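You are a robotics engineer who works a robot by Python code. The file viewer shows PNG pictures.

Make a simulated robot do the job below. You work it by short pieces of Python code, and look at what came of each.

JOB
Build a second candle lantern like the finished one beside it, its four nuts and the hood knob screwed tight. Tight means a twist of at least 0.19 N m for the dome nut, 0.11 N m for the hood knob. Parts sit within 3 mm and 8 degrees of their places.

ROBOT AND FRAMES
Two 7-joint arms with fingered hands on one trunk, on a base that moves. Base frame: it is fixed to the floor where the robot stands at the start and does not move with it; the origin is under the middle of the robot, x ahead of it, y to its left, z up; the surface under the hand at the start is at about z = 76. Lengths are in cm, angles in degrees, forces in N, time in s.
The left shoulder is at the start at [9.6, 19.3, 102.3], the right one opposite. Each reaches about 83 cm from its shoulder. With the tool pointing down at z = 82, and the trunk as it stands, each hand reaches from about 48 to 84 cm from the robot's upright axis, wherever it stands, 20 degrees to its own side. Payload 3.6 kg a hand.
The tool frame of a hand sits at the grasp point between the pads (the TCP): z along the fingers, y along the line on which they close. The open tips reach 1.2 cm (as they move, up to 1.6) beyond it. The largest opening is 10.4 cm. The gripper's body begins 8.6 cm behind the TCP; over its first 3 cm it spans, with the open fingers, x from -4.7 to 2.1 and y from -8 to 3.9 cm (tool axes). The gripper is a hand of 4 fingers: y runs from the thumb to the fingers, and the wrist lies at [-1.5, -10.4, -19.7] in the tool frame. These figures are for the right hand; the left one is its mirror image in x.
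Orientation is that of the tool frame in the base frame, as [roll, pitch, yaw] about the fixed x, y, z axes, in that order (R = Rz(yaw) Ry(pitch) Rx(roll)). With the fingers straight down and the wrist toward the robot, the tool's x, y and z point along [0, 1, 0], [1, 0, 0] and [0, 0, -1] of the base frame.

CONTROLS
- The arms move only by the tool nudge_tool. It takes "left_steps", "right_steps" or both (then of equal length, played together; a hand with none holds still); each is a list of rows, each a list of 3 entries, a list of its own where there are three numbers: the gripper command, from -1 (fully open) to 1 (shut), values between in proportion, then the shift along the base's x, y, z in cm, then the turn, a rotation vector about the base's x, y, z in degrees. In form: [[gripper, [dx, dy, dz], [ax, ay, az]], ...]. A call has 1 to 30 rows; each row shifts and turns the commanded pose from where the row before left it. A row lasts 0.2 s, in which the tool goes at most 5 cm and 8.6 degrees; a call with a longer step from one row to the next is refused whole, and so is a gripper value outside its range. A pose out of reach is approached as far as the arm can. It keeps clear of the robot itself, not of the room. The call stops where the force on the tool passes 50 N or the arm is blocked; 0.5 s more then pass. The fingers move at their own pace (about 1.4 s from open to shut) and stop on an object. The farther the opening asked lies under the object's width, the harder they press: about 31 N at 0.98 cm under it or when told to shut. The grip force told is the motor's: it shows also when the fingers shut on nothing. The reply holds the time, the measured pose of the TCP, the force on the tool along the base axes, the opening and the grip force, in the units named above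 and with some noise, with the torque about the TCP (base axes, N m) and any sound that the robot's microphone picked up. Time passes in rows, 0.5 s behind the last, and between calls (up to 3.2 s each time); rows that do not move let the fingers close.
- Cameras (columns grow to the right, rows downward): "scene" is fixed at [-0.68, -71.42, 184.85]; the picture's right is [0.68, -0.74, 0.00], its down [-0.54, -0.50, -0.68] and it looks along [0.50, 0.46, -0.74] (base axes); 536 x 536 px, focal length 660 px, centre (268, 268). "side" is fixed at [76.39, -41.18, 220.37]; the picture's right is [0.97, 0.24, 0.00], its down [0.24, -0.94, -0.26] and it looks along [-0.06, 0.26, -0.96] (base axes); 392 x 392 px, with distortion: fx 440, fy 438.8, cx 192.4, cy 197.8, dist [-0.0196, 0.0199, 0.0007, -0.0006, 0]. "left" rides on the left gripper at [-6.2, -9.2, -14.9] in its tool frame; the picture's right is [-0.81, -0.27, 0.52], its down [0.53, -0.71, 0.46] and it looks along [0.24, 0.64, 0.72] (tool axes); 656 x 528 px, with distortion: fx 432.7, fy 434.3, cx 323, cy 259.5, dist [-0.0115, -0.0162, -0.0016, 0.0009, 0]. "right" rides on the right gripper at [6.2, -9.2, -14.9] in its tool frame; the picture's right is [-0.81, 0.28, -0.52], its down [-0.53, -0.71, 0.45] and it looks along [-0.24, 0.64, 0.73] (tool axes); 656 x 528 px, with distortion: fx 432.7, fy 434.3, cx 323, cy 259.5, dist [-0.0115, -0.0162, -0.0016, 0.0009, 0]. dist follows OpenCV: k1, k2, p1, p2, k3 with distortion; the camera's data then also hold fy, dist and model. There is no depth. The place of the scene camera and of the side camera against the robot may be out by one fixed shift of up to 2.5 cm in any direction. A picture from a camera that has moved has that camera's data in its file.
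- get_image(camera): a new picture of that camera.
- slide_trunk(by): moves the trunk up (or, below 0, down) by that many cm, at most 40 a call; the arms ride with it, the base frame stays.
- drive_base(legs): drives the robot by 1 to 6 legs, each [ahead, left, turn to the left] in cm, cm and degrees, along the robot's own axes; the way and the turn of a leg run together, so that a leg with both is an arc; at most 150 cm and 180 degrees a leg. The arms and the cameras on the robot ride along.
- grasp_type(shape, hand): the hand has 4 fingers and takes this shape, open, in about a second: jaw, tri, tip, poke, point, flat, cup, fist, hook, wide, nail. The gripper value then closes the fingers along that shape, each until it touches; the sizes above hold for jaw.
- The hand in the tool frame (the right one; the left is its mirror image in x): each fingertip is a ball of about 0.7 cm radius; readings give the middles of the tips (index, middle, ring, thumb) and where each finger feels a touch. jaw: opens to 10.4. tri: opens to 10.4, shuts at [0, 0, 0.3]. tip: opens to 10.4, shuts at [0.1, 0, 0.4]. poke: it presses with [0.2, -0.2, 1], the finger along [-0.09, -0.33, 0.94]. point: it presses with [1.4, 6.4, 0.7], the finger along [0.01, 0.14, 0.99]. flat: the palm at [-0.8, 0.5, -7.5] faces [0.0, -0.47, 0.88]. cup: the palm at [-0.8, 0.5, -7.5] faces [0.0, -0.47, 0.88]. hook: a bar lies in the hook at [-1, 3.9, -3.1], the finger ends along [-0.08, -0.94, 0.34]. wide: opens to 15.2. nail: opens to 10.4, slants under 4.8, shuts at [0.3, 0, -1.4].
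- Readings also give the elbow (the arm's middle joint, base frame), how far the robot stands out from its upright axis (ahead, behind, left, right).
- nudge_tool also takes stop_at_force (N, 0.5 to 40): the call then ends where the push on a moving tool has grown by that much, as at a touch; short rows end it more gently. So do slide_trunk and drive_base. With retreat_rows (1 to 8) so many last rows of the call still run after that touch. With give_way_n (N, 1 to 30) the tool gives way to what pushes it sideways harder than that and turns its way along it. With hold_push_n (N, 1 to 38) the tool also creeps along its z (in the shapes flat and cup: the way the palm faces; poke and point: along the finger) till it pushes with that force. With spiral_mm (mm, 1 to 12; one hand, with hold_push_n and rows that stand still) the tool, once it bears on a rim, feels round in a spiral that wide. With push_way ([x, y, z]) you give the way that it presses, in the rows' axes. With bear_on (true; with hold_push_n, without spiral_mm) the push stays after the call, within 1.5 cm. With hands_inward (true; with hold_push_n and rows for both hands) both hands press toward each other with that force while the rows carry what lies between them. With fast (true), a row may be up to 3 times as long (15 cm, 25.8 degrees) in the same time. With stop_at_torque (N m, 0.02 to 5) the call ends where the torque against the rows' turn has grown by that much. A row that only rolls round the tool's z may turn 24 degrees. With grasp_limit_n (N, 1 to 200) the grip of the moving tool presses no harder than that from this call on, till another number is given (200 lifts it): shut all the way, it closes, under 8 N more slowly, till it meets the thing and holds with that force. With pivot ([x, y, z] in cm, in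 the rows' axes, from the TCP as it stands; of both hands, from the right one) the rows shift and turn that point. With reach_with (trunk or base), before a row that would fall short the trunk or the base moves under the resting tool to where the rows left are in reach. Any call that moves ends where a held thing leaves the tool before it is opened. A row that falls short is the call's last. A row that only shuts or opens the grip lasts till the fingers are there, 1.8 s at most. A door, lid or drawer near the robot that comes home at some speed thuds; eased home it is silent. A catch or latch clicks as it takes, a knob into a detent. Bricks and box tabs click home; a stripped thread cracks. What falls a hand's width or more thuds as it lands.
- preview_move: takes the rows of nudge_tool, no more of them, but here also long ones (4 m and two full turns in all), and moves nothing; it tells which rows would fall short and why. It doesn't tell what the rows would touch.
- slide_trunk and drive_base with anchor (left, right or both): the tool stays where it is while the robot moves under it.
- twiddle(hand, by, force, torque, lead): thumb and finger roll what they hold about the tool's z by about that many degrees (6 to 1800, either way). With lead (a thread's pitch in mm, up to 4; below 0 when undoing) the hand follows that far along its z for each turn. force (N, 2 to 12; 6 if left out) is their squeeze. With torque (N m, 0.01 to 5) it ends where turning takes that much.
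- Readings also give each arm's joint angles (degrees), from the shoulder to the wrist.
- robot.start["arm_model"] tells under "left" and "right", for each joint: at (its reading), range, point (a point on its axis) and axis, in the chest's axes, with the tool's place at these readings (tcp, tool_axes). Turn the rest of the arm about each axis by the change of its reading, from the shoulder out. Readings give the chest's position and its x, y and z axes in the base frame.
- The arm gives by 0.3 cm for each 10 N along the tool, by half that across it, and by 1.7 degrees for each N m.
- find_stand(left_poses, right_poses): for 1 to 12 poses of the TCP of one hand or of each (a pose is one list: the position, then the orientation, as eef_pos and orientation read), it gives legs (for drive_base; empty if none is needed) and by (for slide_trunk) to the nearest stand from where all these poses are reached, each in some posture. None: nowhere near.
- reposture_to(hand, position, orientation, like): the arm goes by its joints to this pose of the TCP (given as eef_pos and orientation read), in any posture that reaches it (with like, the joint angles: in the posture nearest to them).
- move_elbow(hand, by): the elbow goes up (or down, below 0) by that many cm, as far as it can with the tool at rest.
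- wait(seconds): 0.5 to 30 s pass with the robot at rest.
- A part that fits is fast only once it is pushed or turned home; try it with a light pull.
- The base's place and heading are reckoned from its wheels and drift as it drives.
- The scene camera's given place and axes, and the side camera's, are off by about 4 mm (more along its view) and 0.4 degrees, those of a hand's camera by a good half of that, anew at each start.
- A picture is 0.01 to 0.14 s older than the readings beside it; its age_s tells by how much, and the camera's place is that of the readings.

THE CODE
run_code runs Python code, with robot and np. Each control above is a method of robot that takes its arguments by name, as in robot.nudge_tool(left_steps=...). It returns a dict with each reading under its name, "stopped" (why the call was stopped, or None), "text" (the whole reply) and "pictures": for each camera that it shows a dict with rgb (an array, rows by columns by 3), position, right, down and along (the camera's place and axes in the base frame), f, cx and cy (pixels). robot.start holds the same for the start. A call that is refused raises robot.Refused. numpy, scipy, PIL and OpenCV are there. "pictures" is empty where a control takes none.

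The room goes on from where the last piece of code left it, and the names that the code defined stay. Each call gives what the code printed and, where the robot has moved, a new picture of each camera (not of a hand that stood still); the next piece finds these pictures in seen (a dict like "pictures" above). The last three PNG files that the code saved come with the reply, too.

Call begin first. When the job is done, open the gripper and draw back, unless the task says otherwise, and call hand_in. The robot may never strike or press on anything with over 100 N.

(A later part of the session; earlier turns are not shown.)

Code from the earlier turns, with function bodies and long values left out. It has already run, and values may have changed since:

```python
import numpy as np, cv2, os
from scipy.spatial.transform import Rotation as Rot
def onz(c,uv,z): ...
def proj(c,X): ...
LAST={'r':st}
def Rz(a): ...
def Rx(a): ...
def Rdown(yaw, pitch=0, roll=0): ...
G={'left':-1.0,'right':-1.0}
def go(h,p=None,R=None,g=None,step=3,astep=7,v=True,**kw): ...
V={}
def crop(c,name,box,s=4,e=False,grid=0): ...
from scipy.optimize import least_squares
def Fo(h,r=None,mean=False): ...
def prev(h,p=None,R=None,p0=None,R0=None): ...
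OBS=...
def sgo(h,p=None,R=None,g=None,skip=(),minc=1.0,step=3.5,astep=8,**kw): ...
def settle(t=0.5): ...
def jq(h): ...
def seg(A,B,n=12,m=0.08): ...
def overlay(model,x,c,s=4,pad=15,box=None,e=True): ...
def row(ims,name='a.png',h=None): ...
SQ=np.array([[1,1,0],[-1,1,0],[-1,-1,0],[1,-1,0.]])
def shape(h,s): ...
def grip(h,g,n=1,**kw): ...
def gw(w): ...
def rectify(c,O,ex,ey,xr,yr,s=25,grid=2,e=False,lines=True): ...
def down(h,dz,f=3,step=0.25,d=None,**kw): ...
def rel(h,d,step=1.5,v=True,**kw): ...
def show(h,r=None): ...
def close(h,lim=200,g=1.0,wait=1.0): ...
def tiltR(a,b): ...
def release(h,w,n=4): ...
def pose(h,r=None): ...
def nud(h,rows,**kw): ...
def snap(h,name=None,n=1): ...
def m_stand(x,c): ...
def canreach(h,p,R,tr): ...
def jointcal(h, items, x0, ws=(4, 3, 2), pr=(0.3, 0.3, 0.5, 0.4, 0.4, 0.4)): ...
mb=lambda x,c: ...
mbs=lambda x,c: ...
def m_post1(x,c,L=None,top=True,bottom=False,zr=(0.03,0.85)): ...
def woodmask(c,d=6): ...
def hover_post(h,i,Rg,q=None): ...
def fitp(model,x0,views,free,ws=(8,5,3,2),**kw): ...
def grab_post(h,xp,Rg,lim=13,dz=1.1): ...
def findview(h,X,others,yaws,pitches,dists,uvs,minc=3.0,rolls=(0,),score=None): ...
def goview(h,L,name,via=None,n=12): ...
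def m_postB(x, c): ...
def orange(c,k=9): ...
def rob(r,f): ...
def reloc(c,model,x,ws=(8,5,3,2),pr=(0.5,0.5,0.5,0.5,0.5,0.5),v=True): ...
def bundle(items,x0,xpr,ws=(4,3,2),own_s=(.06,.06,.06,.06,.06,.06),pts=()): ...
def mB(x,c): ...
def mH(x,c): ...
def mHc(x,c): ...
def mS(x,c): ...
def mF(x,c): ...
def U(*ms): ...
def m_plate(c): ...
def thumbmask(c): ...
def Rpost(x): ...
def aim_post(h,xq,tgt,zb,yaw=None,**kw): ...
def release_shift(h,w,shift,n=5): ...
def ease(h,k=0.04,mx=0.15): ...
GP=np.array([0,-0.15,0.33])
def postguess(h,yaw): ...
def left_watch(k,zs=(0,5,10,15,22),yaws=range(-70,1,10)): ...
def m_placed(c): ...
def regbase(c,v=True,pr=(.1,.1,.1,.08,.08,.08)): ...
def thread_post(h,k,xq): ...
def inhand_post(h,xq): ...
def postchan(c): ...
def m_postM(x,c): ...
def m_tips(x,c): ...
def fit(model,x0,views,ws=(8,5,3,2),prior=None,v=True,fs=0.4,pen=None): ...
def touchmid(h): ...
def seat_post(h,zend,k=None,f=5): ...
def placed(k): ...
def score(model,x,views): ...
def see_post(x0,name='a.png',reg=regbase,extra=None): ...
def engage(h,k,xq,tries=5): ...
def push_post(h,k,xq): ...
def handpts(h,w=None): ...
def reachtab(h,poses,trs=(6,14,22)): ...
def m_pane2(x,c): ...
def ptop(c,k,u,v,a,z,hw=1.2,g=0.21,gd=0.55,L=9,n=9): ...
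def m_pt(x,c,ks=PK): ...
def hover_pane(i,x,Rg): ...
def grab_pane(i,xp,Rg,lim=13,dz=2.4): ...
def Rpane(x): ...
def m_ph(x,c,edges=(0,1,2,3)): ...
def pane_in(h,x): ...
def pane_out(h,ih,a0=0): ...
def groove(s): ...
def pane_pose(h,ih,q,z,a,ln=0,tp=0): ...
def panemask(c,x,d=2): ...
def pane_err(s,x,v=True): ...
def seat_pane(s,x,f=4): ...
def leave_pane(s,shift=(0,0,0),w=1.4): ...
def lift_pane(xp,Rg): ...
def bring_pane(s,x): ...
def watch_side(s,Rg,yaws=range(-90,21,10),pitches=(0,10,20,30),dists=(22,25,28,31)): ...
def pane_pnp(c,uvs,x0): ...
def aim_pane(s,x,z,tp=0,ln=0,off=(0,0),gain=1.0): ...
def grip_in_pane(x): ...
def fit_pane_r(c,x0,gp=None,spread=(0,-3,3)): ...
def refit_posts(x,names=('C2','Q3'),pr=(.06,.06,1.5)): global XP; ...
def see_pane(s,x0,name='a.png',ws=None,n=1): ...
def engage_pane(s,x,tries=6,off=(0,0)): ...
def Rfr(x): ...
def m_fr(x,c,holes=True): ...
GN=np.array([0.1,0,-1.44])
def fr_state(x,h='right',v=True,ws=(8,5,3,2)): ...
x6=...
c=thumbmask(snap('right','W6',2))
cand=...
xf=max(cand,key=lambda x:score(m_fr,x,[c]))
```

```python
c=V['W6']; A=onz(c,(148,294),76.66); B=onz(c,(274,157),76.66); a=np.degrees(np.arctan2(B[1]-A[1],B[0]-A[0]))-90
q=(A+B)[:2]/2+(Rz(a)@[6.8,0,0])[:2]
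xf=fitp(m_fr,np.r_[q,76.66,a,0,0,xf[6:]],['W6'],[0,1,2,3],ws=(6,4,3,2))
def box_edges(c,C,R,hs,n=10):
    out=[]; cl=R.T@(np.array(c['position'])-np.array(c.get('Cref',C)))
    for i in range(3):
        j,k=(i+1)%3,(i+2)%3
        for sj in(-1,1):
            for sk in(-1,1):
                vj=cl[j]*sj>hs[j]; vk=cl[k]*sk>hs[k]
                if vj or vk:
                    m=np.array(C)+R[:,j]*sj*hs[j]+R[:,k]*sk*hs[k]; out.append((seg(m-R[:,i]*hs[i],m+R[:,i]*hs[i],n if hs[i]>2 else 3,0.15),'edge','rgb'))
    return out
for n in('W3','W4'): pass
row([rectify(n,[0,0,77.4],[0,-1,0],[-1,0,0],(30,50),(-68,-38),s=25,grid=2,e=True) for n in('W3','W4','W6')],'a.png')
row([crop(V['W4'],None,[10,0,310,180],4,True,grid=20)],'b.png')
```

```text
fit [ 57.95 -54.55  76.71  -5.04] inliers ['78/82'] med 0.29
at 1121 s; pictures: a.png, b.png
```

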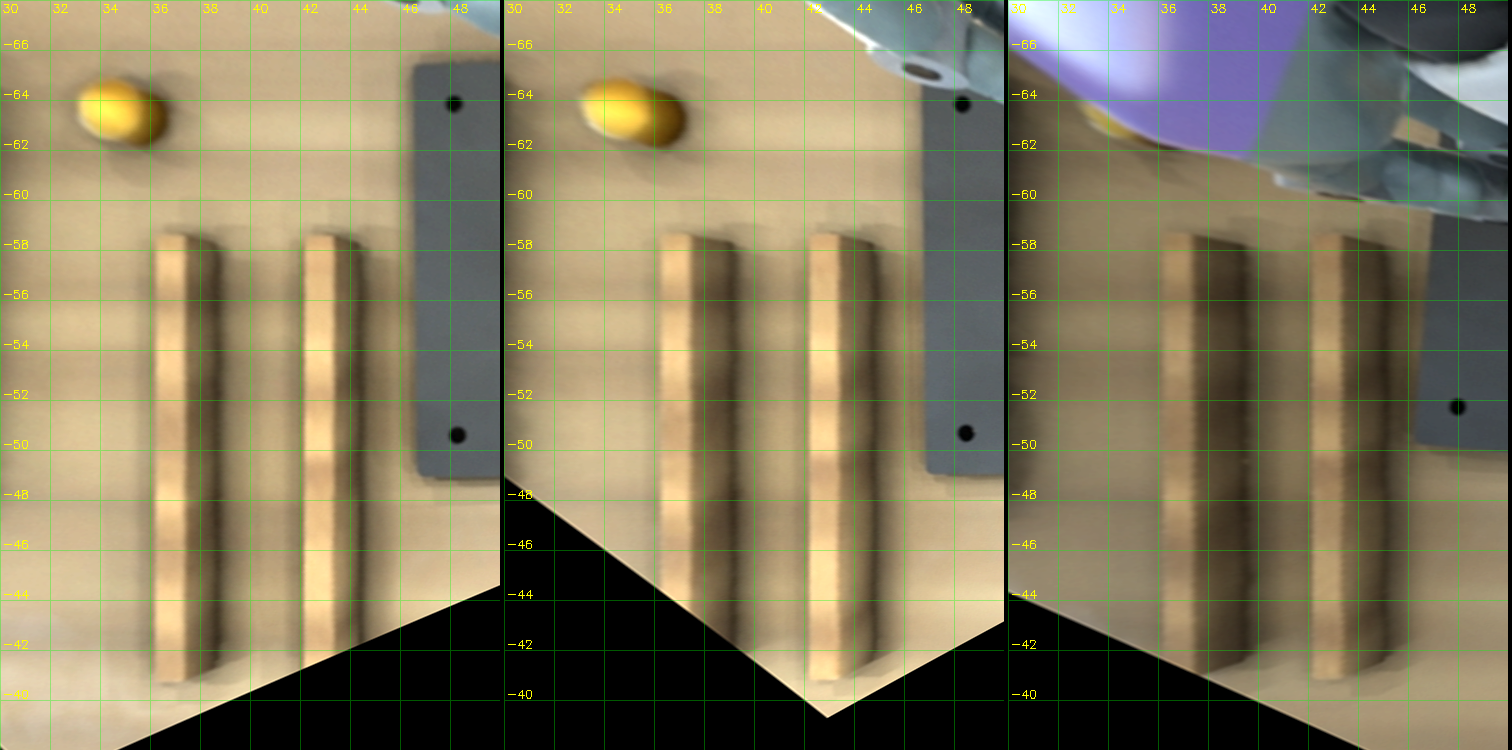

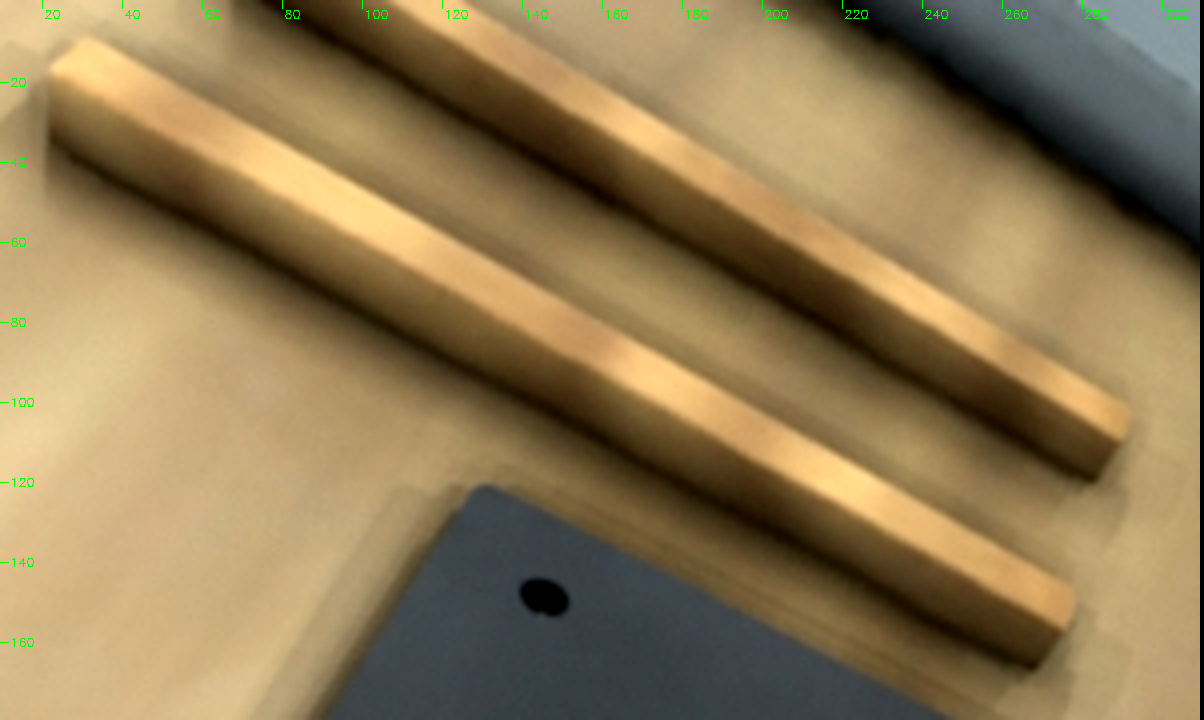

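```python
OBS.pop('sticks'); OBS['st1']=(40.7,58.7,-43.4,-42.2,76,77.5); OBS['st2']=(40.7,58.7,-37.4,-36.2,76,77.5)
shape('right','tri'); grip('right',gw(5.2),3)
Rg=Rdown(90+xf[3]); gp_=xf[:2]+(Rz(xf[3])@[0,-6.5,0])[:2]
print(prev('right',np.r_[49.7,-65,76.9]-Rdown(90)@GP,Rdown(90))[:200])
sgo('right',np.r_[gp_,78.2]-Rg@GP,Rg,step=1.5); settle(); xf=fr_state(xf); xf[2]=76.66; xf[4:6]=0
Rg=Rdown(90+xf[3]); gp_=xf[:2]+(Rz(xf[3])@[0,-6.5,0])[:2]
r=go('right',np.r_[gp_,76.9]-Rg@GP,Rg,step=0.25,stop_at_force=3); close('right',8)
r=go('right',np.r_[55,-63.5,76.9]-Rdown(90)@GP,Rdown(88),step=0.5,astep=1,stop_at_force=8)
if not r['stopped']: r=go('right',np.r_[49.7,-64.5,76.9]-Rdown(90)@GP,Rdown(90),step=0.5,astep=1,stop_at_force=8)
settle(); print(jq('right'))
```

```text
every row is in reach
right fingertips at the last pose, as now bent (base frame): [[63.6, -46.3, 76.8], [65.2, -45.8, 76.8], [67.8, -49.2, 82.8], [66.1, -52.5, 76.9]]
r p [ 57.39 -60.87  78.54] ypr [84.9 -0.   0.1] F [-0.1 -0.1 -0.5] M [ 0.01  0.01 -0.01] w 5.2 gf 0.1 
   frame [ 57.94 -54.59  76.73  -4.99   0.39   0.11] top edge in tool z (inner, outer) 1.81 1.8 far edge z 76.71 score 74
r p [ 57.41 -60.91  77.22] ypr [85. -0.  0.] F [-0.2  0.3  0.4] M [ 0.02 -0.01  0.  ] w 5.2 gf 0.0 touch [None, [-1.24, 3.17, 1.19], None, None]
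r p [ 57.38 -60.92  77.25] ypr [85.  -0.1  0.1] F [0.1 0.3 0.6] M [-0.02 -0.    0.04] w 3.47 gf 8.3 touch [[0.79, 1.93, 0.44], [-0.93, 1.95, 0.42], None, [-0.03, -2.11, 0.48]]
r p [ 54.98 -63.35  77.25] ypr [88. -0. -0.] F [2.5 0.5 2.3] M [-0.05 -0.03 -0.11] w 3.4 gf 7.7 touch [[0.81, 1.99, 0.38], [-0.98, 1.83, 0.4], None, [0.01, -2.1, 0.34]]
r p [ 49.68 -64.32  77.26] ypr [89.9  0.  -0.1] F [2.3 0.5 2.4] M [ 0.    0.   -0.09] w 3.47 gf 8.1 touch [[0.95, 1.98, 0.48], [-0.93, 1.92, 0.54], None, [-0.15, -2.08, 0.49]]
[  95.8   90.4 -106.2   77.   138.9  -69.  -126.3]
at 1134 s; pictures: scene, right, side
```

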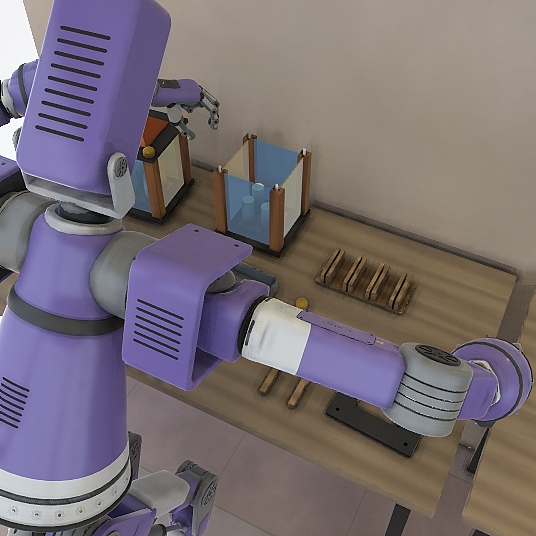

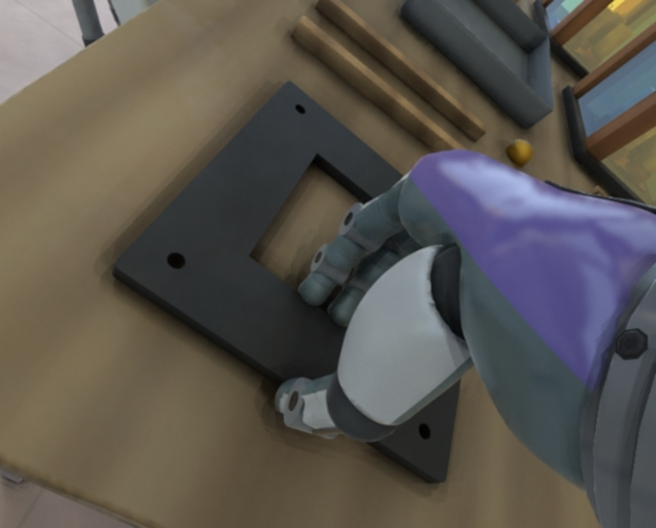

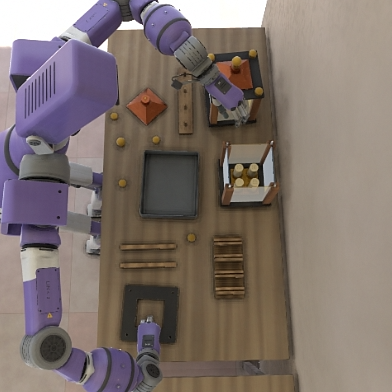

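```python
def find_fr(x0,c,free=[0,1,3],angs=(0,-3,3,-6,6),pivot=(0,-6.5)):
    best=None
    for da in angs:
        x=np.array(x0,float); pv=x[:2]+(Rz(x[3])@np.r_[pivot,0])[:2]; x[3]+=da; x[:2]=pv-(Rz(x[3])@np.r_[pivot,0])[:2]
        x=fitp(m_fr,x,[c],free,ws=(12,8,5,3,2),v=False); sc=score(m_fr,x,[c])
        if best is None or sc>best[0]: best=(sc,x)
        if sc>60: break
    print('frame',best[1][:6].round(2),'score',best[0]); return best[1]
rel('right',[0,0,0.08],v=False); release('right',5.2); rel('right',[0,0,5]); settle()
xf=find_fr(np.r_[49.9,-58,76.68,-2,0,0,xf[6:]],thumbmask(snap('right','W6',2)))
shape('right','nail'); grip('right',gw(4.7),3)
Rg=Rdown(90+xf[3]); gp_=xf[:2]+(Rz(xf[3])@[0,6.5,0])[:2]
sgo('right',np.r_[gp_,79.5]-Rg@GN,Rg,step=1.5,minc=0.5); settle()
xf=find_fr(xf,thumbmask(snap('right','W6',2))); row([overlay(m_fr,xf,'W6',2,box=[0,0,656,528])],'a.png',h=700); print(jq('right'))
```

```text
r p [ 49.65 -64.32  77.34] ypr [89.9  0.  -0.1] F [ 0.3 -0.2 -0.3] M [0.   0.01 0.  ] w 5.05 gf 0.0 
r p [ 49.64 -64.34  82.33] ypr [89.9  0.  -0.2] F [ 0.5 -0.2  0.5] M [ 0.03 -0.02 -0.02] w 5.05 gf 0.1 
frame [ 50.19 -57.89  76.68  -4.46   0.     0.  ] score 72
r p [ 50.83 -51.43  78.01] ypr [85.6 -0.  -0. ] F [ 0.8 -0.6  0.1] M [0.02 0.03 0.  ] w 4.55 gf 0.0 
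frame [ 50.12 -57.87  76.68  -4.26   0.     0.  ] score 37
[  89.3   92.7  -98.1  105.2  127.5  -50.2 -100.1]
at 1144 s; pictures: scene, right, side, a.png
```

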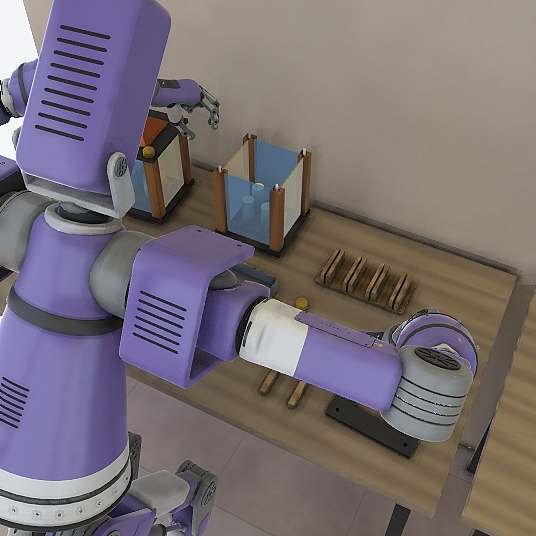

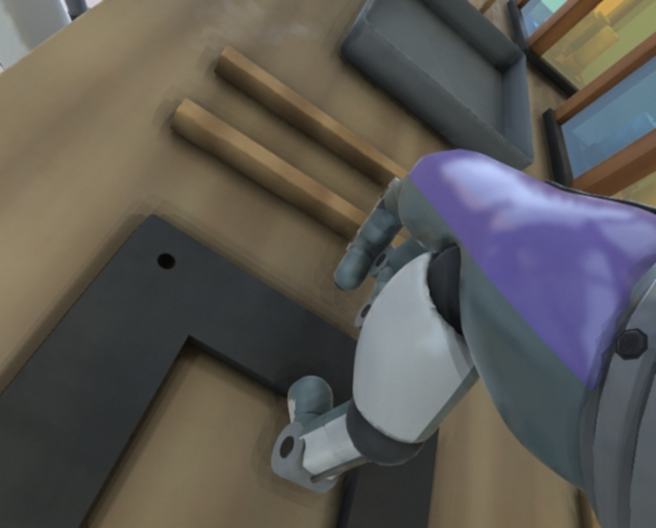

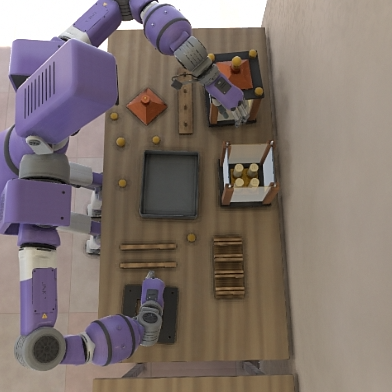

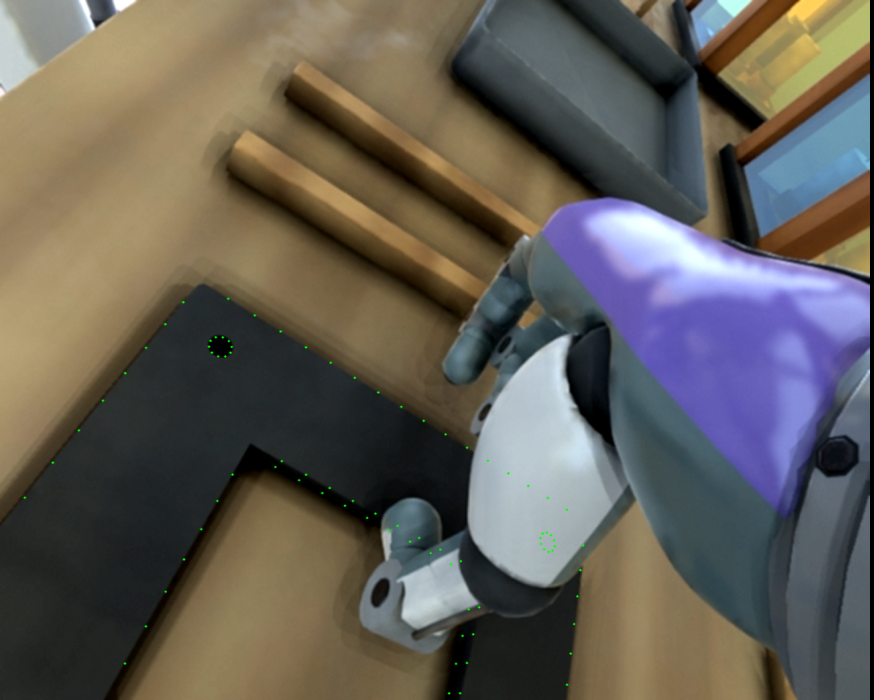

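```python
Rg=Rdown(90+xf[3]); gp_=xf[:2]+(Rz(xf[3])@[0,6.5,0])[:2]
go('right',np.r_[gp_,77.9]-Rg@GN,Rg,step=0.5,stop_at_force=3)
r=down('right',1.6,3,0.1)
assert pose('right')[0][2]<75.55
nud('right',[[1.0,[0,0,0],[0,0,0]]]*6,grasp_limit_n=11,hold_push_n=3); settle(1.0); show('right'); print(LAST['r']['right_fingertips'])
xf=find_fr(xf,thumbmask(snap('right','W6',2)),angs=(0,))
p,R=pose('right'); E=np.r_[xf[:2]+(Rz(xf[3])@[0,-8.5,0])[:2],76.0]; ph=Rz(xf[3]).T@(p+[0,0,0.08]-E); Rh=Rz(xf[3]).T@R
def tiltpose(E,a,th):
    Rf=Rz(a)@Rx(th); return E+Rf@ph,Rf@Rh
def path(h,poses,**kw):
    rows=[]; p0,R0=pose(h)
    for p,R in poses:
        rows.append([G[h],(p-p0).tolist(),Rot.from_matrix(R@R0.T).as_rotvec(degrees=True).tolist()]); p0,R0=p,R
    return nud(h,rows,**kw)
def tz(h='right'):
    t=LAST['r'].get(h+'_touch') or [None]*4; return [None if a is None else a[2] for a in t]
th0=0
for th in(2,5,10,15):
    path('right',[tiltpose(E,xf[3],t) for t in np.linspace(th0,th,7)[1:]]); settle(); show('right'); th0=th
    t=tz()
    if t[0] is None or t[3] is None or max(t[0],t[3])>-0.7: print('slipping'); break
```

```text
r p [ 50.71 -51.37  76.47] ypr [85.8  0.  -0. ] F [ 1.6 -0.1  0.4] M [0.01 0.03 0.04] w 4.55 gf 0.1 
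   >> stopped in row 13 (right hand): the force on the tool changed by as much as was asked; 
r p [ 50.74 -51.35  75.42] ypr [85.8 -0.  -0.1] F [-0.2 -0.   0.9] M [-0.02  0.01 -0.04] w 4.71 gf 0.0 touch [[0.48, 2.75, -0.61], None, None, [-0.22, -2.65, -0.63]]
r p [ 50.71 -51.47  75.29] ypr [85.8 -0.1 -0.1] F [-0.  -0.9  2.9] M [-0.01 -0.02  0.01] w 3.51 gf 11.3 touch [[0.03, 1.95, -1.06], None, None, [-0.03, -2.09, -1.07]]
[[0.16, 2.37, -1.38], [-0.89, -0.28, -5.86], [-2.5, -0.54, -6.59], [0.08, -2.64, -1.46]]
frame [ 50.14 -57.9   76.68  -4.27   0.     0.  ] score 45
r p [ 50.74 -51.32  75.83] ypr [85.8  1.7  0. ] F [ 0.6  0.4 -2.3] M [-0.02  0.03  0.02] w 3.48 gf 11.2 touch [[-0.03, 2.0, -1.2], None, None, [0.05, -2.02, -1.15]]
r p [ 50.72 -51.5   76.65] ypr [85.7  5.  -0. ] F [ 0.   0.3 -2.3] M [-0.03 -0.01  0.01] w 3.43 gf 11.1 touch [[0.0, 2.03, -1.2], None, None, [0.06, -2.08, -1.17]]
r p [ 50.67 -51.6   77.98] ypr [85.8 10.  -0.1] F [ 0.5 -0.1 -2.1] M [-0.04  0.02 -0.01] w 3.47 gf 11.2 touch [[0.03, 1.95, -1.25], None, None, [0.06, -2.12, -1.02]]
r p [ 50.66 -51.8   79.26] ypr [85.8 14.9 -0.2] F [ 0.6 -0.1 -2.5] M [-0.01  0.   -0.04] w 3.29 gf 11.2 touch [[0.04, 1.93, -1.1], None, None, [0.03, -2.08, -0.98]]
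at 1160 s; pictures: scene, right, side
```

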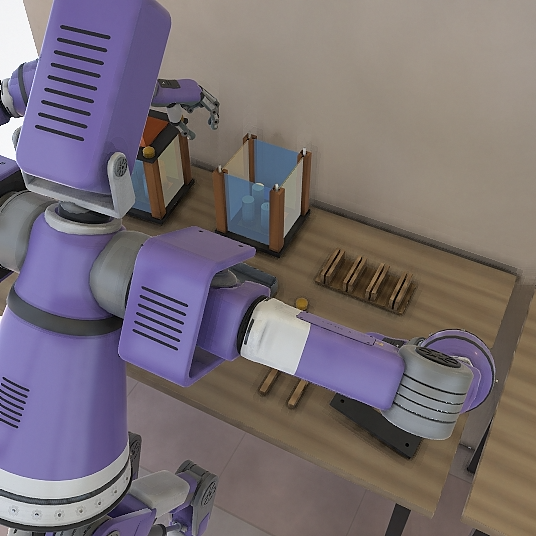

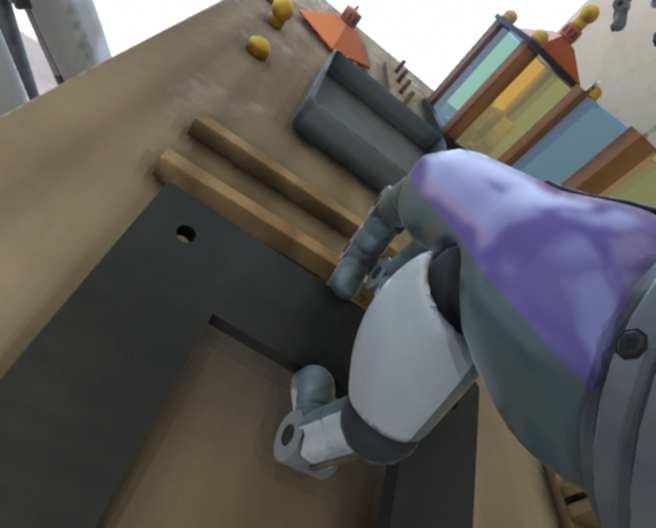

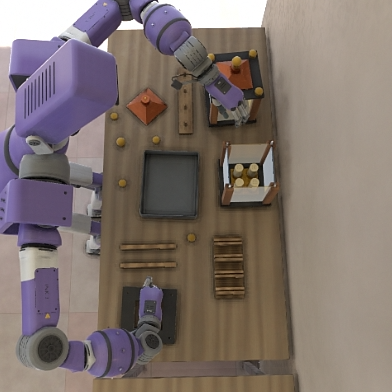

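```python
E0=E.copy(); a0=xf[3]; E1=np.array([49.7,-50.5,76.0]); f0=0
def frguess(E,a,th):
    Rf=Rz(a)@Rx(th); return np.r_[E+Rf@[0,8.5,0.66],a,0,-th,xf[6:]]
for f in(0.3,0.65,1.0):
    r=path('right',[tiltpose(E0+(E1-E0)*t,a0*(1-min(1,t*2)),15) for t in np.linspace(f0,f,15)[1:]],stop_at_force=4); settle(); show('right'); f0=f
    t=tz()
    if r['stopped'] or t[0] is None or t[3] is None or max(t[0],t[3])>-0.7: print('stop'); break
c=thumbmask(snap('right','W7',2)); xg=frguess(E0+(E1-E0)*f,0,15)
xg=fitp(m_fr,xg,[c],[0,1,3],ws=(12,8,5,3,2)); print((xg[:3]+Rfr(xg)@[0,-8.5,-0.66]).round(2))
row([overlay(m_fr,xg,'W7',1,box=[0,0,656,528]),rectify('W6',[0,0,79],[0,-1,0],[-1,0,0],(20,40),(-70,-42),s=19,grid=2,e=True)],'a.png')
```

```text
r p [ 50.11 -46.98  79.3 ] ypr [88.4 15.  -0.1] F [ 0.1 -0.1 -1.9] M [ 0.02 -0.01  0.  ] w 3.37 gf 11.5 touch [[0.08, 1.87, -1.11], None, None, [0.0, -2.11, -0.94]]
r p [ 49.76 -41.48  79.26] ypr [90.  14.8 -0.1] F [ 0.3 -0.1 -2.3] M [ 0.05 -0.05  0.03] w 3.36 gf 11.0 touch [[-0.02, 1.85, -0.99], None, None, [-0.02, -2.08, -0.88]]
r p [ 49.77 -35.94  79.24] ypr [90.1 14.9 -0.1] F [ 0.1  0.  -2.4] M [ 0.    0.04 -0.03] w 3.31 gf 11.4 touch [[-0.1, 1.85, -0.93], None, None, [0.0, -2.14, -0.84]]
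fit [ 49.56 -42.96  -0.78] inliers ['19/26'] med 0.44
[ 49.44 -51.    76.  ]
at 1171 s; pictures: scene, right, side, a.png
```

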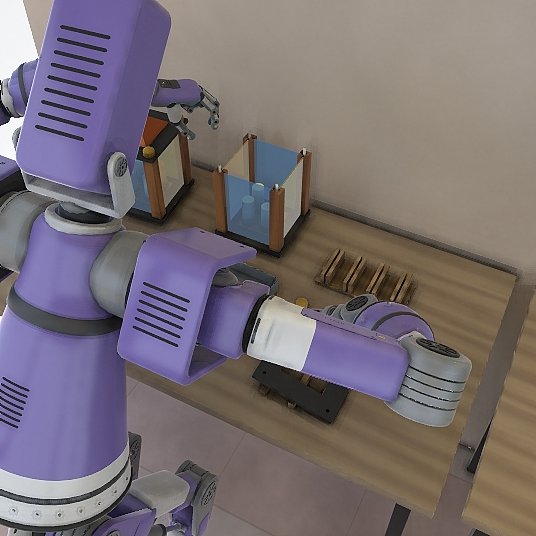

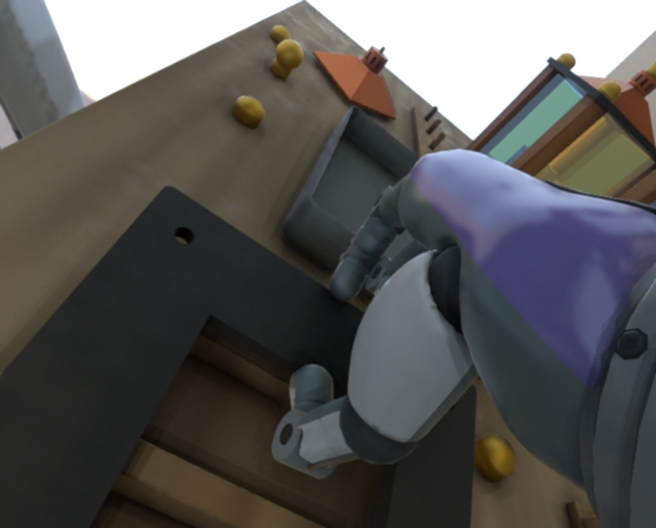

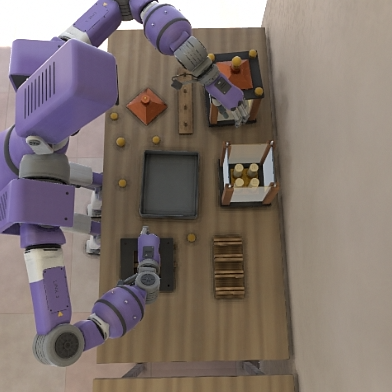

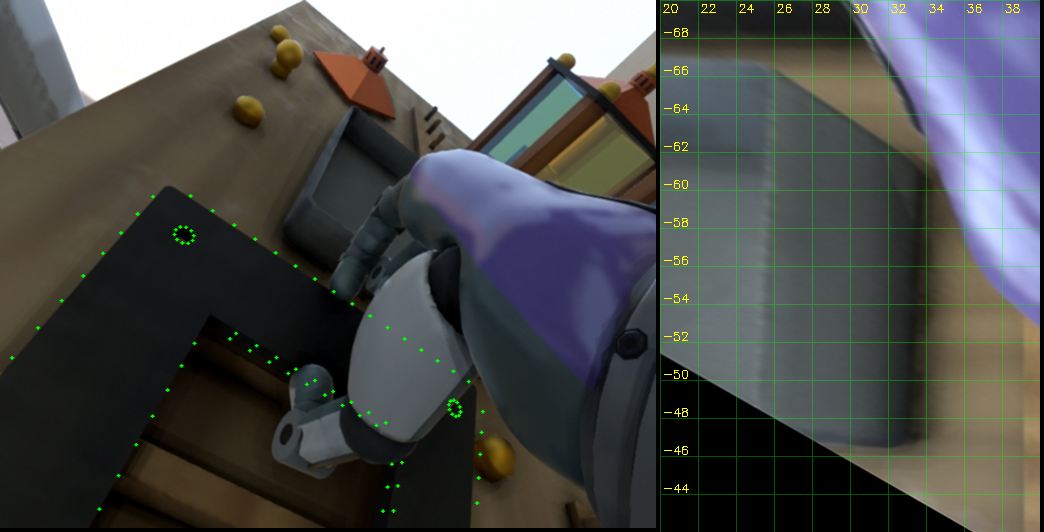

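```python
p1,R1=tiltpose(E1,0,12.5); pv=np.array([49.7,-43.4,77.5])
poses=[tiltpose(E1,0,t) for t in(14,13,12.5)]+[(pv+Rx(-d)@(p1-pv),Rx(-d)@R1) for d in np.linspace(0,11.5,16)[1:]]
r=path('right',poses,stop_at_force=5); settle(); show('right')
if not r['stopped'] and Fo('right',None,True)[2]<0.5: down('right',0.5,2,0.1); settle(); show('right')
```

```text
r p [ 49.79 -35.72  77.12] ypr [90.   1.  -0.1] F [ 0.2  0.7 -0.2] M [ 0.02 -0.01 -0.02] w 3.35 gf 11.0 touch [[-0.26, 1.89, -0.76], None, None, [-0.1, -2.09, -0.72]]
   >> stopped in row 2 (right hand): the force on the tool changed by as much as was asked; 
r p [ 49.78 -35.76  77.29] ypr [89.9  1.2  0.2] F [-0.1 -0.4 -0.9] M [ 0.    0.   -0.03] w 3.35 gf 11.2 touch [[-0.15, 1.89, -0.79], None, None, [-0.1, -2.15, -0.65]]
r p [ 49.78 -35.73  77.25] ypr [89.8  1.1  0.2] F [-0.6 -0.1 -0.8] M [-0.02  0.01  0.  ] w 3.35 gf 11.4 touch [[-0.19, 1.86, -0.81], None, None, [-0.11, -2.05, -0.68]]
at 1177 s; pictures: scene, right, side
```

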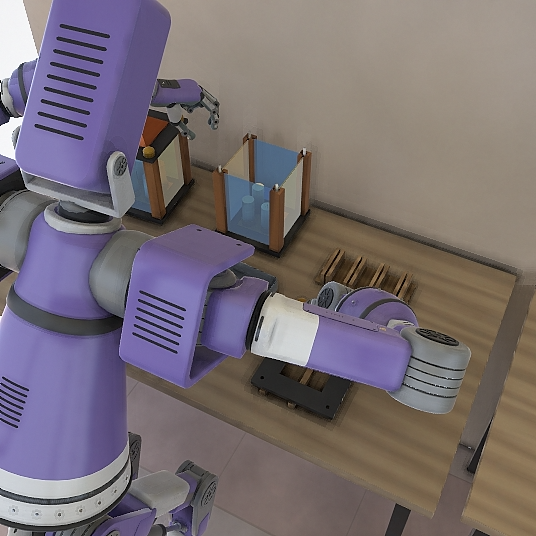

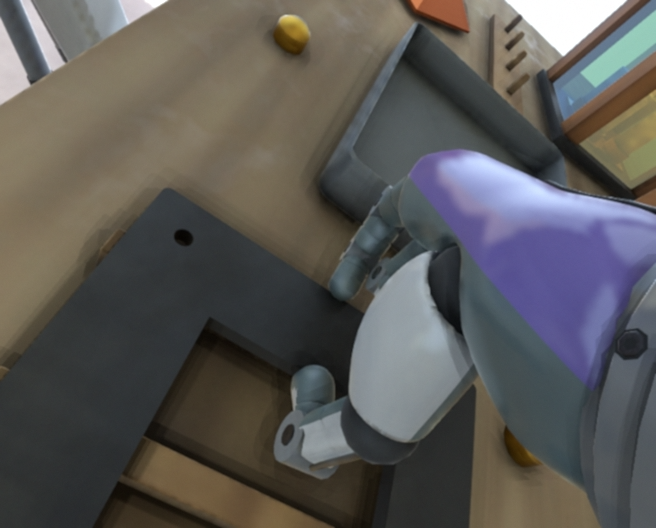

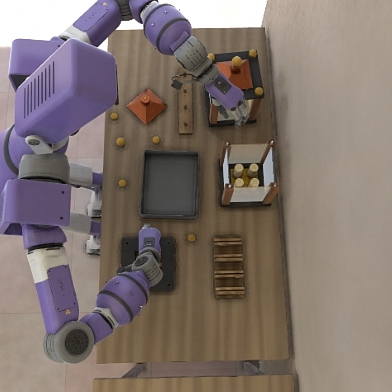

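```python
release('right',4.7); r=down('right',6,3,0.5,d=[0,0,1]); shape('right','tri'); grip('right',gw(5.2),3)
Rg=Rdown(90); sgo('right',np.r_[49.7,-48.7,81]-Rg@GP,Rg,step=2); settle()
c=thumbmask(snap('right','W6',2)); xf=find_fr(np.r_[49.6,-42.2,78.15,0,0,0,xf[6:]],c,free=[0,1,2,3,4,5],pivot=(0,0))
row([overlay(m_fr,xf,'W6',2,box=[0,0,656,528])],'a.png',h=700); print(jq('right'))
```

```text
r p [ 49.78 -35.73  77.25] ypr [89.8  1.1  0.2] F [-0.2  0.4  0.1] M [0.01 0.02 0.  ] w 4.76 gf 0.1 
r p [ 49.83 -35.73  83.21] ypr [89.9  1.2  0.1] F [ 0.7 -0.5 -0.3] M [ 0.03  0.02 -0.04] w 4.76 gf 0.1 
r p [ 49.69 -48.59  81.31] ypr [90.1 -0.  -0.1] F [ 0.9  0.3 -0.4] M [0.02 0.   0.02] w 5.18 gf 0.0 
frame [ 49.67 -42.39  78.39  -0.53   0.31   0.77] score 65
[ 90.4  95.6 -94.6 114.2 122.1 -53.2 -93.9]
at 1188 s; pictures: scene, right, side, a.png
```

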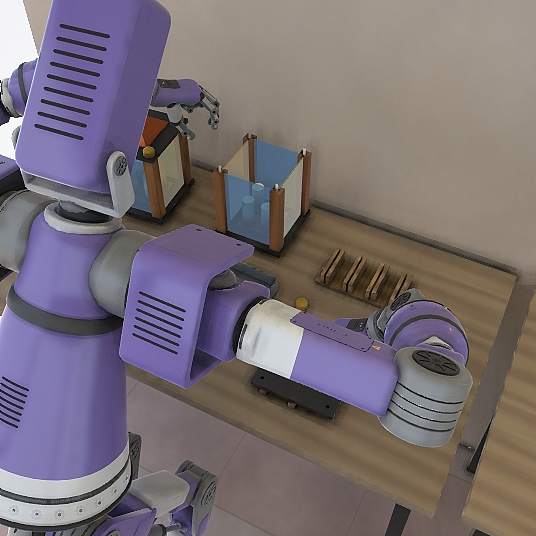

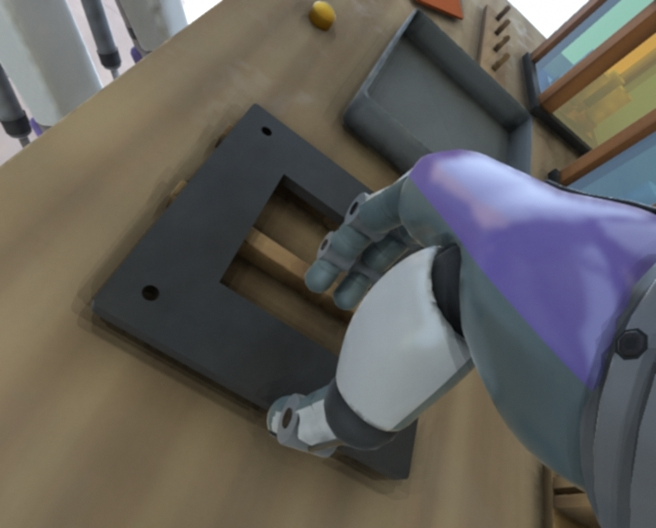

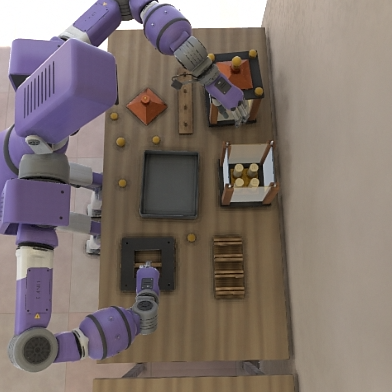

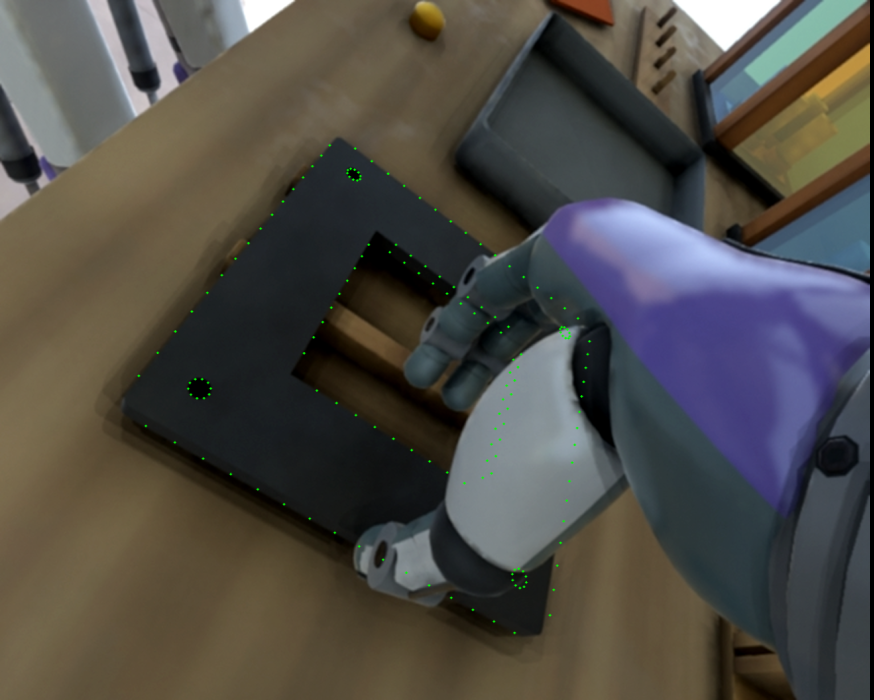

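```python
xf[2]=78.25; xf[4:6]=0; xf=fitp(m_fr,xf,['W6'],[0,1,3],ws=(4,3,2))
Rg=Rdown(90+xf[3],-8); gp_=xf[:2]+(Rz(xf[3])@[0,-6.5,0])[:2]
go('right',np.r_[gp_,79.7]-Rg@GP,Rg,g=gw(4.9),step=0.5,astep=2); settle(); show('right')
r=go('right',np.r_[gp_,77.42]-Rg@GP,Rg,step=0.15,stop_at_force=2)
if not r['stopped']:
    close('right',22); print(LAST['r']['right_fingertips']); x6=fr_state(xf)
    for i in range(3):
        rel('right',[0,0,0.5],0.15,v=False); settle(0.8); show('right'); x6[2]+=0.3; x6=fr_state(x6,ws=(12,8,5,3,2))
```

```text
fit [ 49.66 -42.29  -0.58] inliers ['67/81'] med 0.39
r p [ 49.57 -48.63  80.03] ypr [89.4 -8.   0. ] F [-0.1  0.2  0.5] M [-0.01 -0.03  0.01] w 4.91 gf 0.0 
r p [ 49.57 -48.63  80.03] ypr [89.4 -8.   0. ] F [ 0.5  0.1 -0.1] M [-0.   -0.04 -0.03] w 4.91 gf 0.1 
r p [ 49.58 -48.59  77.73] ypr [89.4 -8.   0. ] F [ 1.  -0.1 -0.1] M [-0.02 -0.   -0.02] w 4.91 gf 0.0 
r p [ 49.65 -48.62  77.72] ypr [89.4 -8.1 -0. ] F [ 0.3 -0.  -0.1] M [-0.07  0.01 -0.04] w 1.94 gf 22.1 touch [[0.88, 2.19, -1.9], [-0.78, 2.26, -1.96], None, [-0.02, -1.81, -2.07]]
[[0.65, 1.33, 0.21], [-0.88, 0.55, -0.06], [-2.43, -0.6, -6.42], [0.04, -1.15, -0.03]]
   frame [ 49.58 -41.95  77.95  -0.94  -1.76   0.2 ] top edge in tool z (inner, outer) -0.54 0.01 far edge z 77.93 score 19
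r p [ 49.63 -48.57  78.2 ] ypr [89.4 -8.  -0.2] F [-0.1 -0.1 -0.1] M [ 0.21 -0.37 -0.05] w 1.47 gf 21.9 touch [[1.21, 2.0, -2.15], [-0.65, 2.11, -2.17], [-2.88, 1.56, -2.88], [0.16, -1.9, -2.6]]
   frame [ 49.34 -42.22  78.32   1.77   4.01   5.01] top edge in tool z (inner, outer) -0.75 -0.54 far edge z 77.6 score 22
r p [ 49.6  -48.55  78.7 ] ypr [89.5 -8.  -0.3] F [-0.1  1.9 -1.3] M [ 0.14 -0.27  0.16] w 1.53 gf 21.8 touch [[0.94, 1.98, -2.13], [-0.55, 2.13, -2.0], [-2.87, 1.64, -2.92], [0.15, -1.92, -2.64]]
   frame [ 49.26 -42.54  78.94   1.45   5.65   8.41] top edge in tool z (inner, outer) -1.1 -1.12 far edge z 77.73 score 19
r p [ 49.59 -48.54  79.2 ] ypr [89.5 -7.9 -0.4] F [-0.7  0.4 -1. ] M [ 0.13 -0.28  0.11] w 1.48 gf 21.8 touch [[0.86, 1.93, -2.08], [-0.83, 1.98, -2.12], [-2.93, 1.71, -2.99], [0.11, -1.84, -2.85]]
   frame [ 49.24 -42.81  79.48   1.09   6.72  11.67] top edge in tool z (inner, outer) -1.35 -1.6 far edge z 77.8 score 20
at 1201 s; pictures: scene, right, side
```

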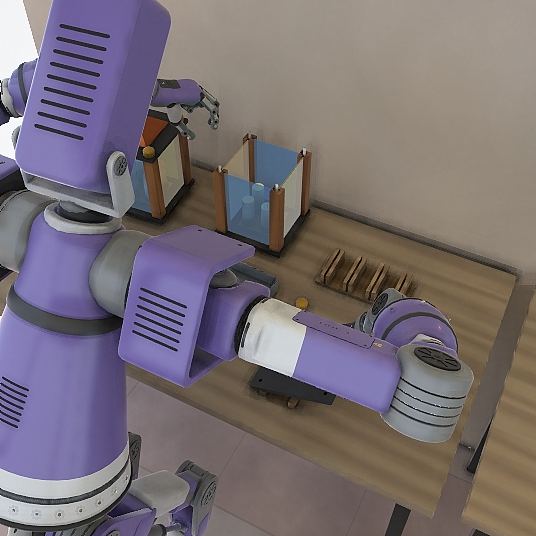

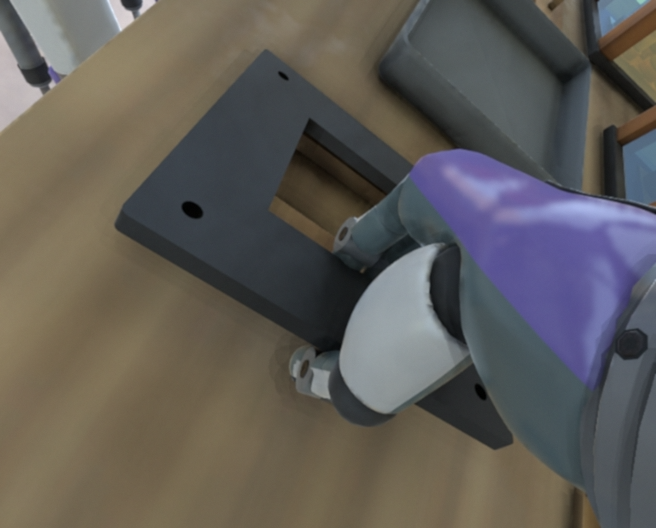

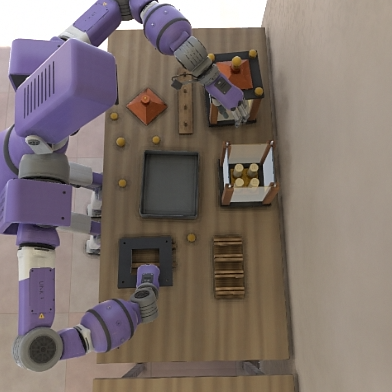

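```python
def fr_pnp(c,pts,x0):
    def res(y):
        x=np.r_[y,x0[6:]]; return np.concatenate([proj(c,x[:3]+Rfr(x)@np.array(P,float))[0]-uv for P,uv in pts])
    s=least_squares(res,x0[:6]); print(s.x.round(2),s.fun.round(1)); return np.r_[s.x,x0[6:]]
c=thumbmask(snap('right','W6',3))
x6=fr_pnp(c,[((-6.8,-6.8,0),(192,210)),((-6.8,6.8,0),(283,75)),((6.8,-6.8,0),(481,391)),((-4.5,4.5,0),(309,119)),((-4.5,-4.5,0),(270,209))],np.r_[49.3,-42.8,80,0,3,15,xf[6:]])
x6=fr_state(x6,ws=(4,3,2)); print((x6[:3]+(SQ*8.5+[0,0,-0.6])@Rfr(x6).T).round(2)); show('right')
row([overlay(m_fr,x6,'W6',2,box=[80,20,560,480])],'a.png',h=800)
```

```text
[ 49.14 -41.73  80.24   1.38   1.13  18.49] [ 1.  -0.5  0.1  1.1  0.2  0.2  0.  -1.7 -1.4  0.9]
   frame [ 49.13 -41.74  80.23   1.31   1.2   18.34] top edge in tool z (inner, outer) -2.77 -3.49 far edge z 77.56 score 65
[[ 57.36 -33.68  76.75]
 [ 40.37 -34.05  77.23]
 [ 40.88 -50.18  82.56]
 [ 57.87 -49.81  82.09]]
r p [ 49.59 -48.54  79.2 ] ypr [89.5 -7.9 -0.4] F [-0.7  0.4 -1. ] M [ 0.13 -0.28  0.11] w 1.48 gf 21.8 touch [[0.86, 1.93, -2.08], [-0.83, 1.98, -2.12], [-2.93, 1.71, -2.99], [0.11, -1.84, -2.85]]
at 1201 s; pictures: a.png
```

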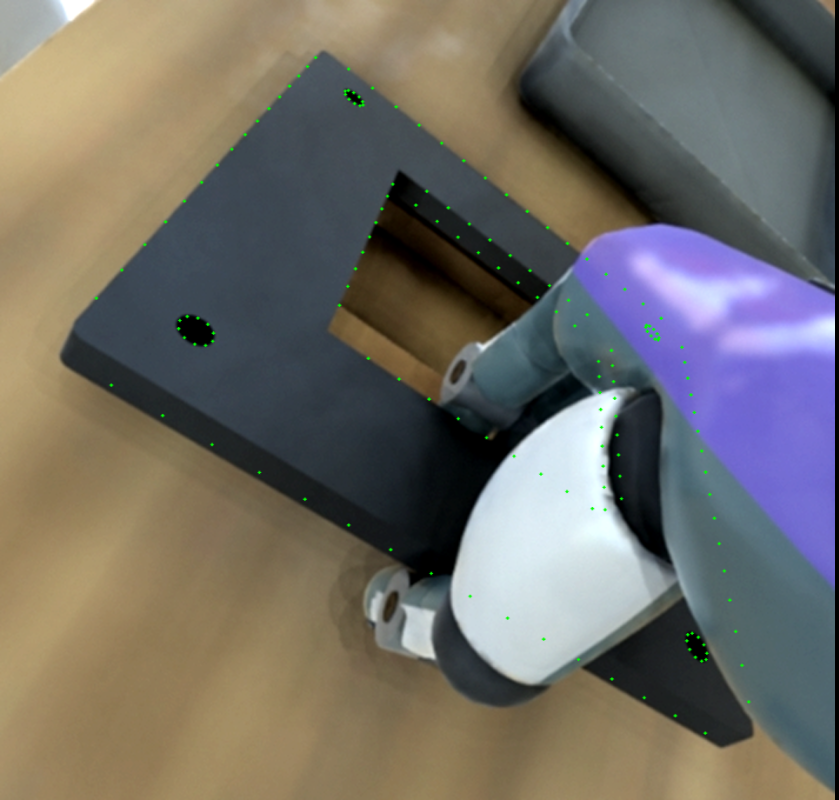

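```python
def fr_in(x,h='right'):
    p,R=pose(h); return R.T@(np.array(x[:3])-p),R.T@Rfr(x)
def fr_x(C,Rf,rest):
    n=Rf[:,2]; a=np.degrees(np.arctan2(n[0],n[2])); b=np.degrees(np.arcsin(n[1])); Z=tiltR(a,b).T@Rf
    return np.r_[C,np.degrees(np.arctan2(Z[1,0],Z[0,0])),a,b,rest]
def fr_out(ih,h='right'):
    p,R=pose(h); return fr_x(p+R@ih[0],R@ih[1],xf[6:])
xf[8]=0.8; x6[8]=0.8; x6=fr_state(x6,ws=(4,3,2))
for pit,z in((-3,78.9),(2,78.5),(7,78.2),(11,78.1)):
    ih=fr_in(x6); go('right',[49.6,-48.55,z],Rdown(89.5,pit),step=0.2,astep=1,v=False); settle(0.8); show('right'); x6=fr_state(fr_out(ih),ws=(12,8,5,3,2))
row([overlay(m_fr,x6,'W6',2,box=[80,20,560,480])],'a.png',h=600)
```

```text
frame [ 49.13 -41.72  80.21   1.32   1.3   18.42] top edge in tool z (inner, outer) -2.76 -3.49 far edge z 77.53 score 72
r p [ 49.62 -48.54  78.88] ypr [89.5 -3.   0. ] F [-0.1  1.2 -1. ] M [ 0.11 -0.26  0.13] w 1.43 gf 22.1 touch [[0.97, 1.88, -2.15], [-1.29, 2.0, -1.95], [-2.98, 1.55, -2.91], [-0.05, -1.97, -3.05]]
   frame [ 49.21 -41.89  80.15   1.86   1.69  17.28] top edge in tool z (inner, outer) -2.72 -3.7 far edge z 77.64 score 72
r p [ 49.62 -48.55  78.5 ] ypr [89.5  2.  -0. ] F [ 1.2  1.6 -0.8] M [ 0.21 -0.34 -0.05] w 1.14 gf 22.0 touch [[1.12, 1.76, -2.07], [-0.5, 1.74, -2.04], [-2.9, 1.58, -2.9], [0.12, -1.94, -3.31]]
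   frame [ 49.07 -42.17  80.08   2.34   2.03  15.67] top edge in tool z (inner, outer) -2.72 -3.93 far edge z 77.8 score 72
r p [ 49.63 -48.54  78.21] ypr [89.5  6.9  0. ] F [ 0.6  2.3 -1.4] M [ 0.12 -0.31  0.06] w 1.08 gf 21.7 touch [[1.01, 1.69, -2.27], [-0.94, 1.81, -1.96], [-2.93, 1.41, -2.92], [0.06, -2.01, -3.46]]
   frame [ 49.05 -42.51  80.12   3.42   1.26  14.84] top edge in tool z (inner, outer) -2.82 -4.3 far edge z 77.95 score 67
r p [ 49.58 -48.52  78.1 ] ypr [89.5 11.   0. ] F [ 0.7  1.6 -1.1] M [ 0.13 -0.28  0.02] w 0.79 gf 22.1 touch [[1.12, 1.66, -2.56], [-0.96, 1.73, -2.0], [-2.91, 1.32, -2.95], [0.08, -1.98, -3.84]]
   frame [ 48.88 -42.75  80.06   4.39   1.33  14.39] top edge in tool z (inner, outer) -2.74 -4.44 far edge z 77.97 score 65
at 1210 s; pictures: scene, right, side, a.png
```

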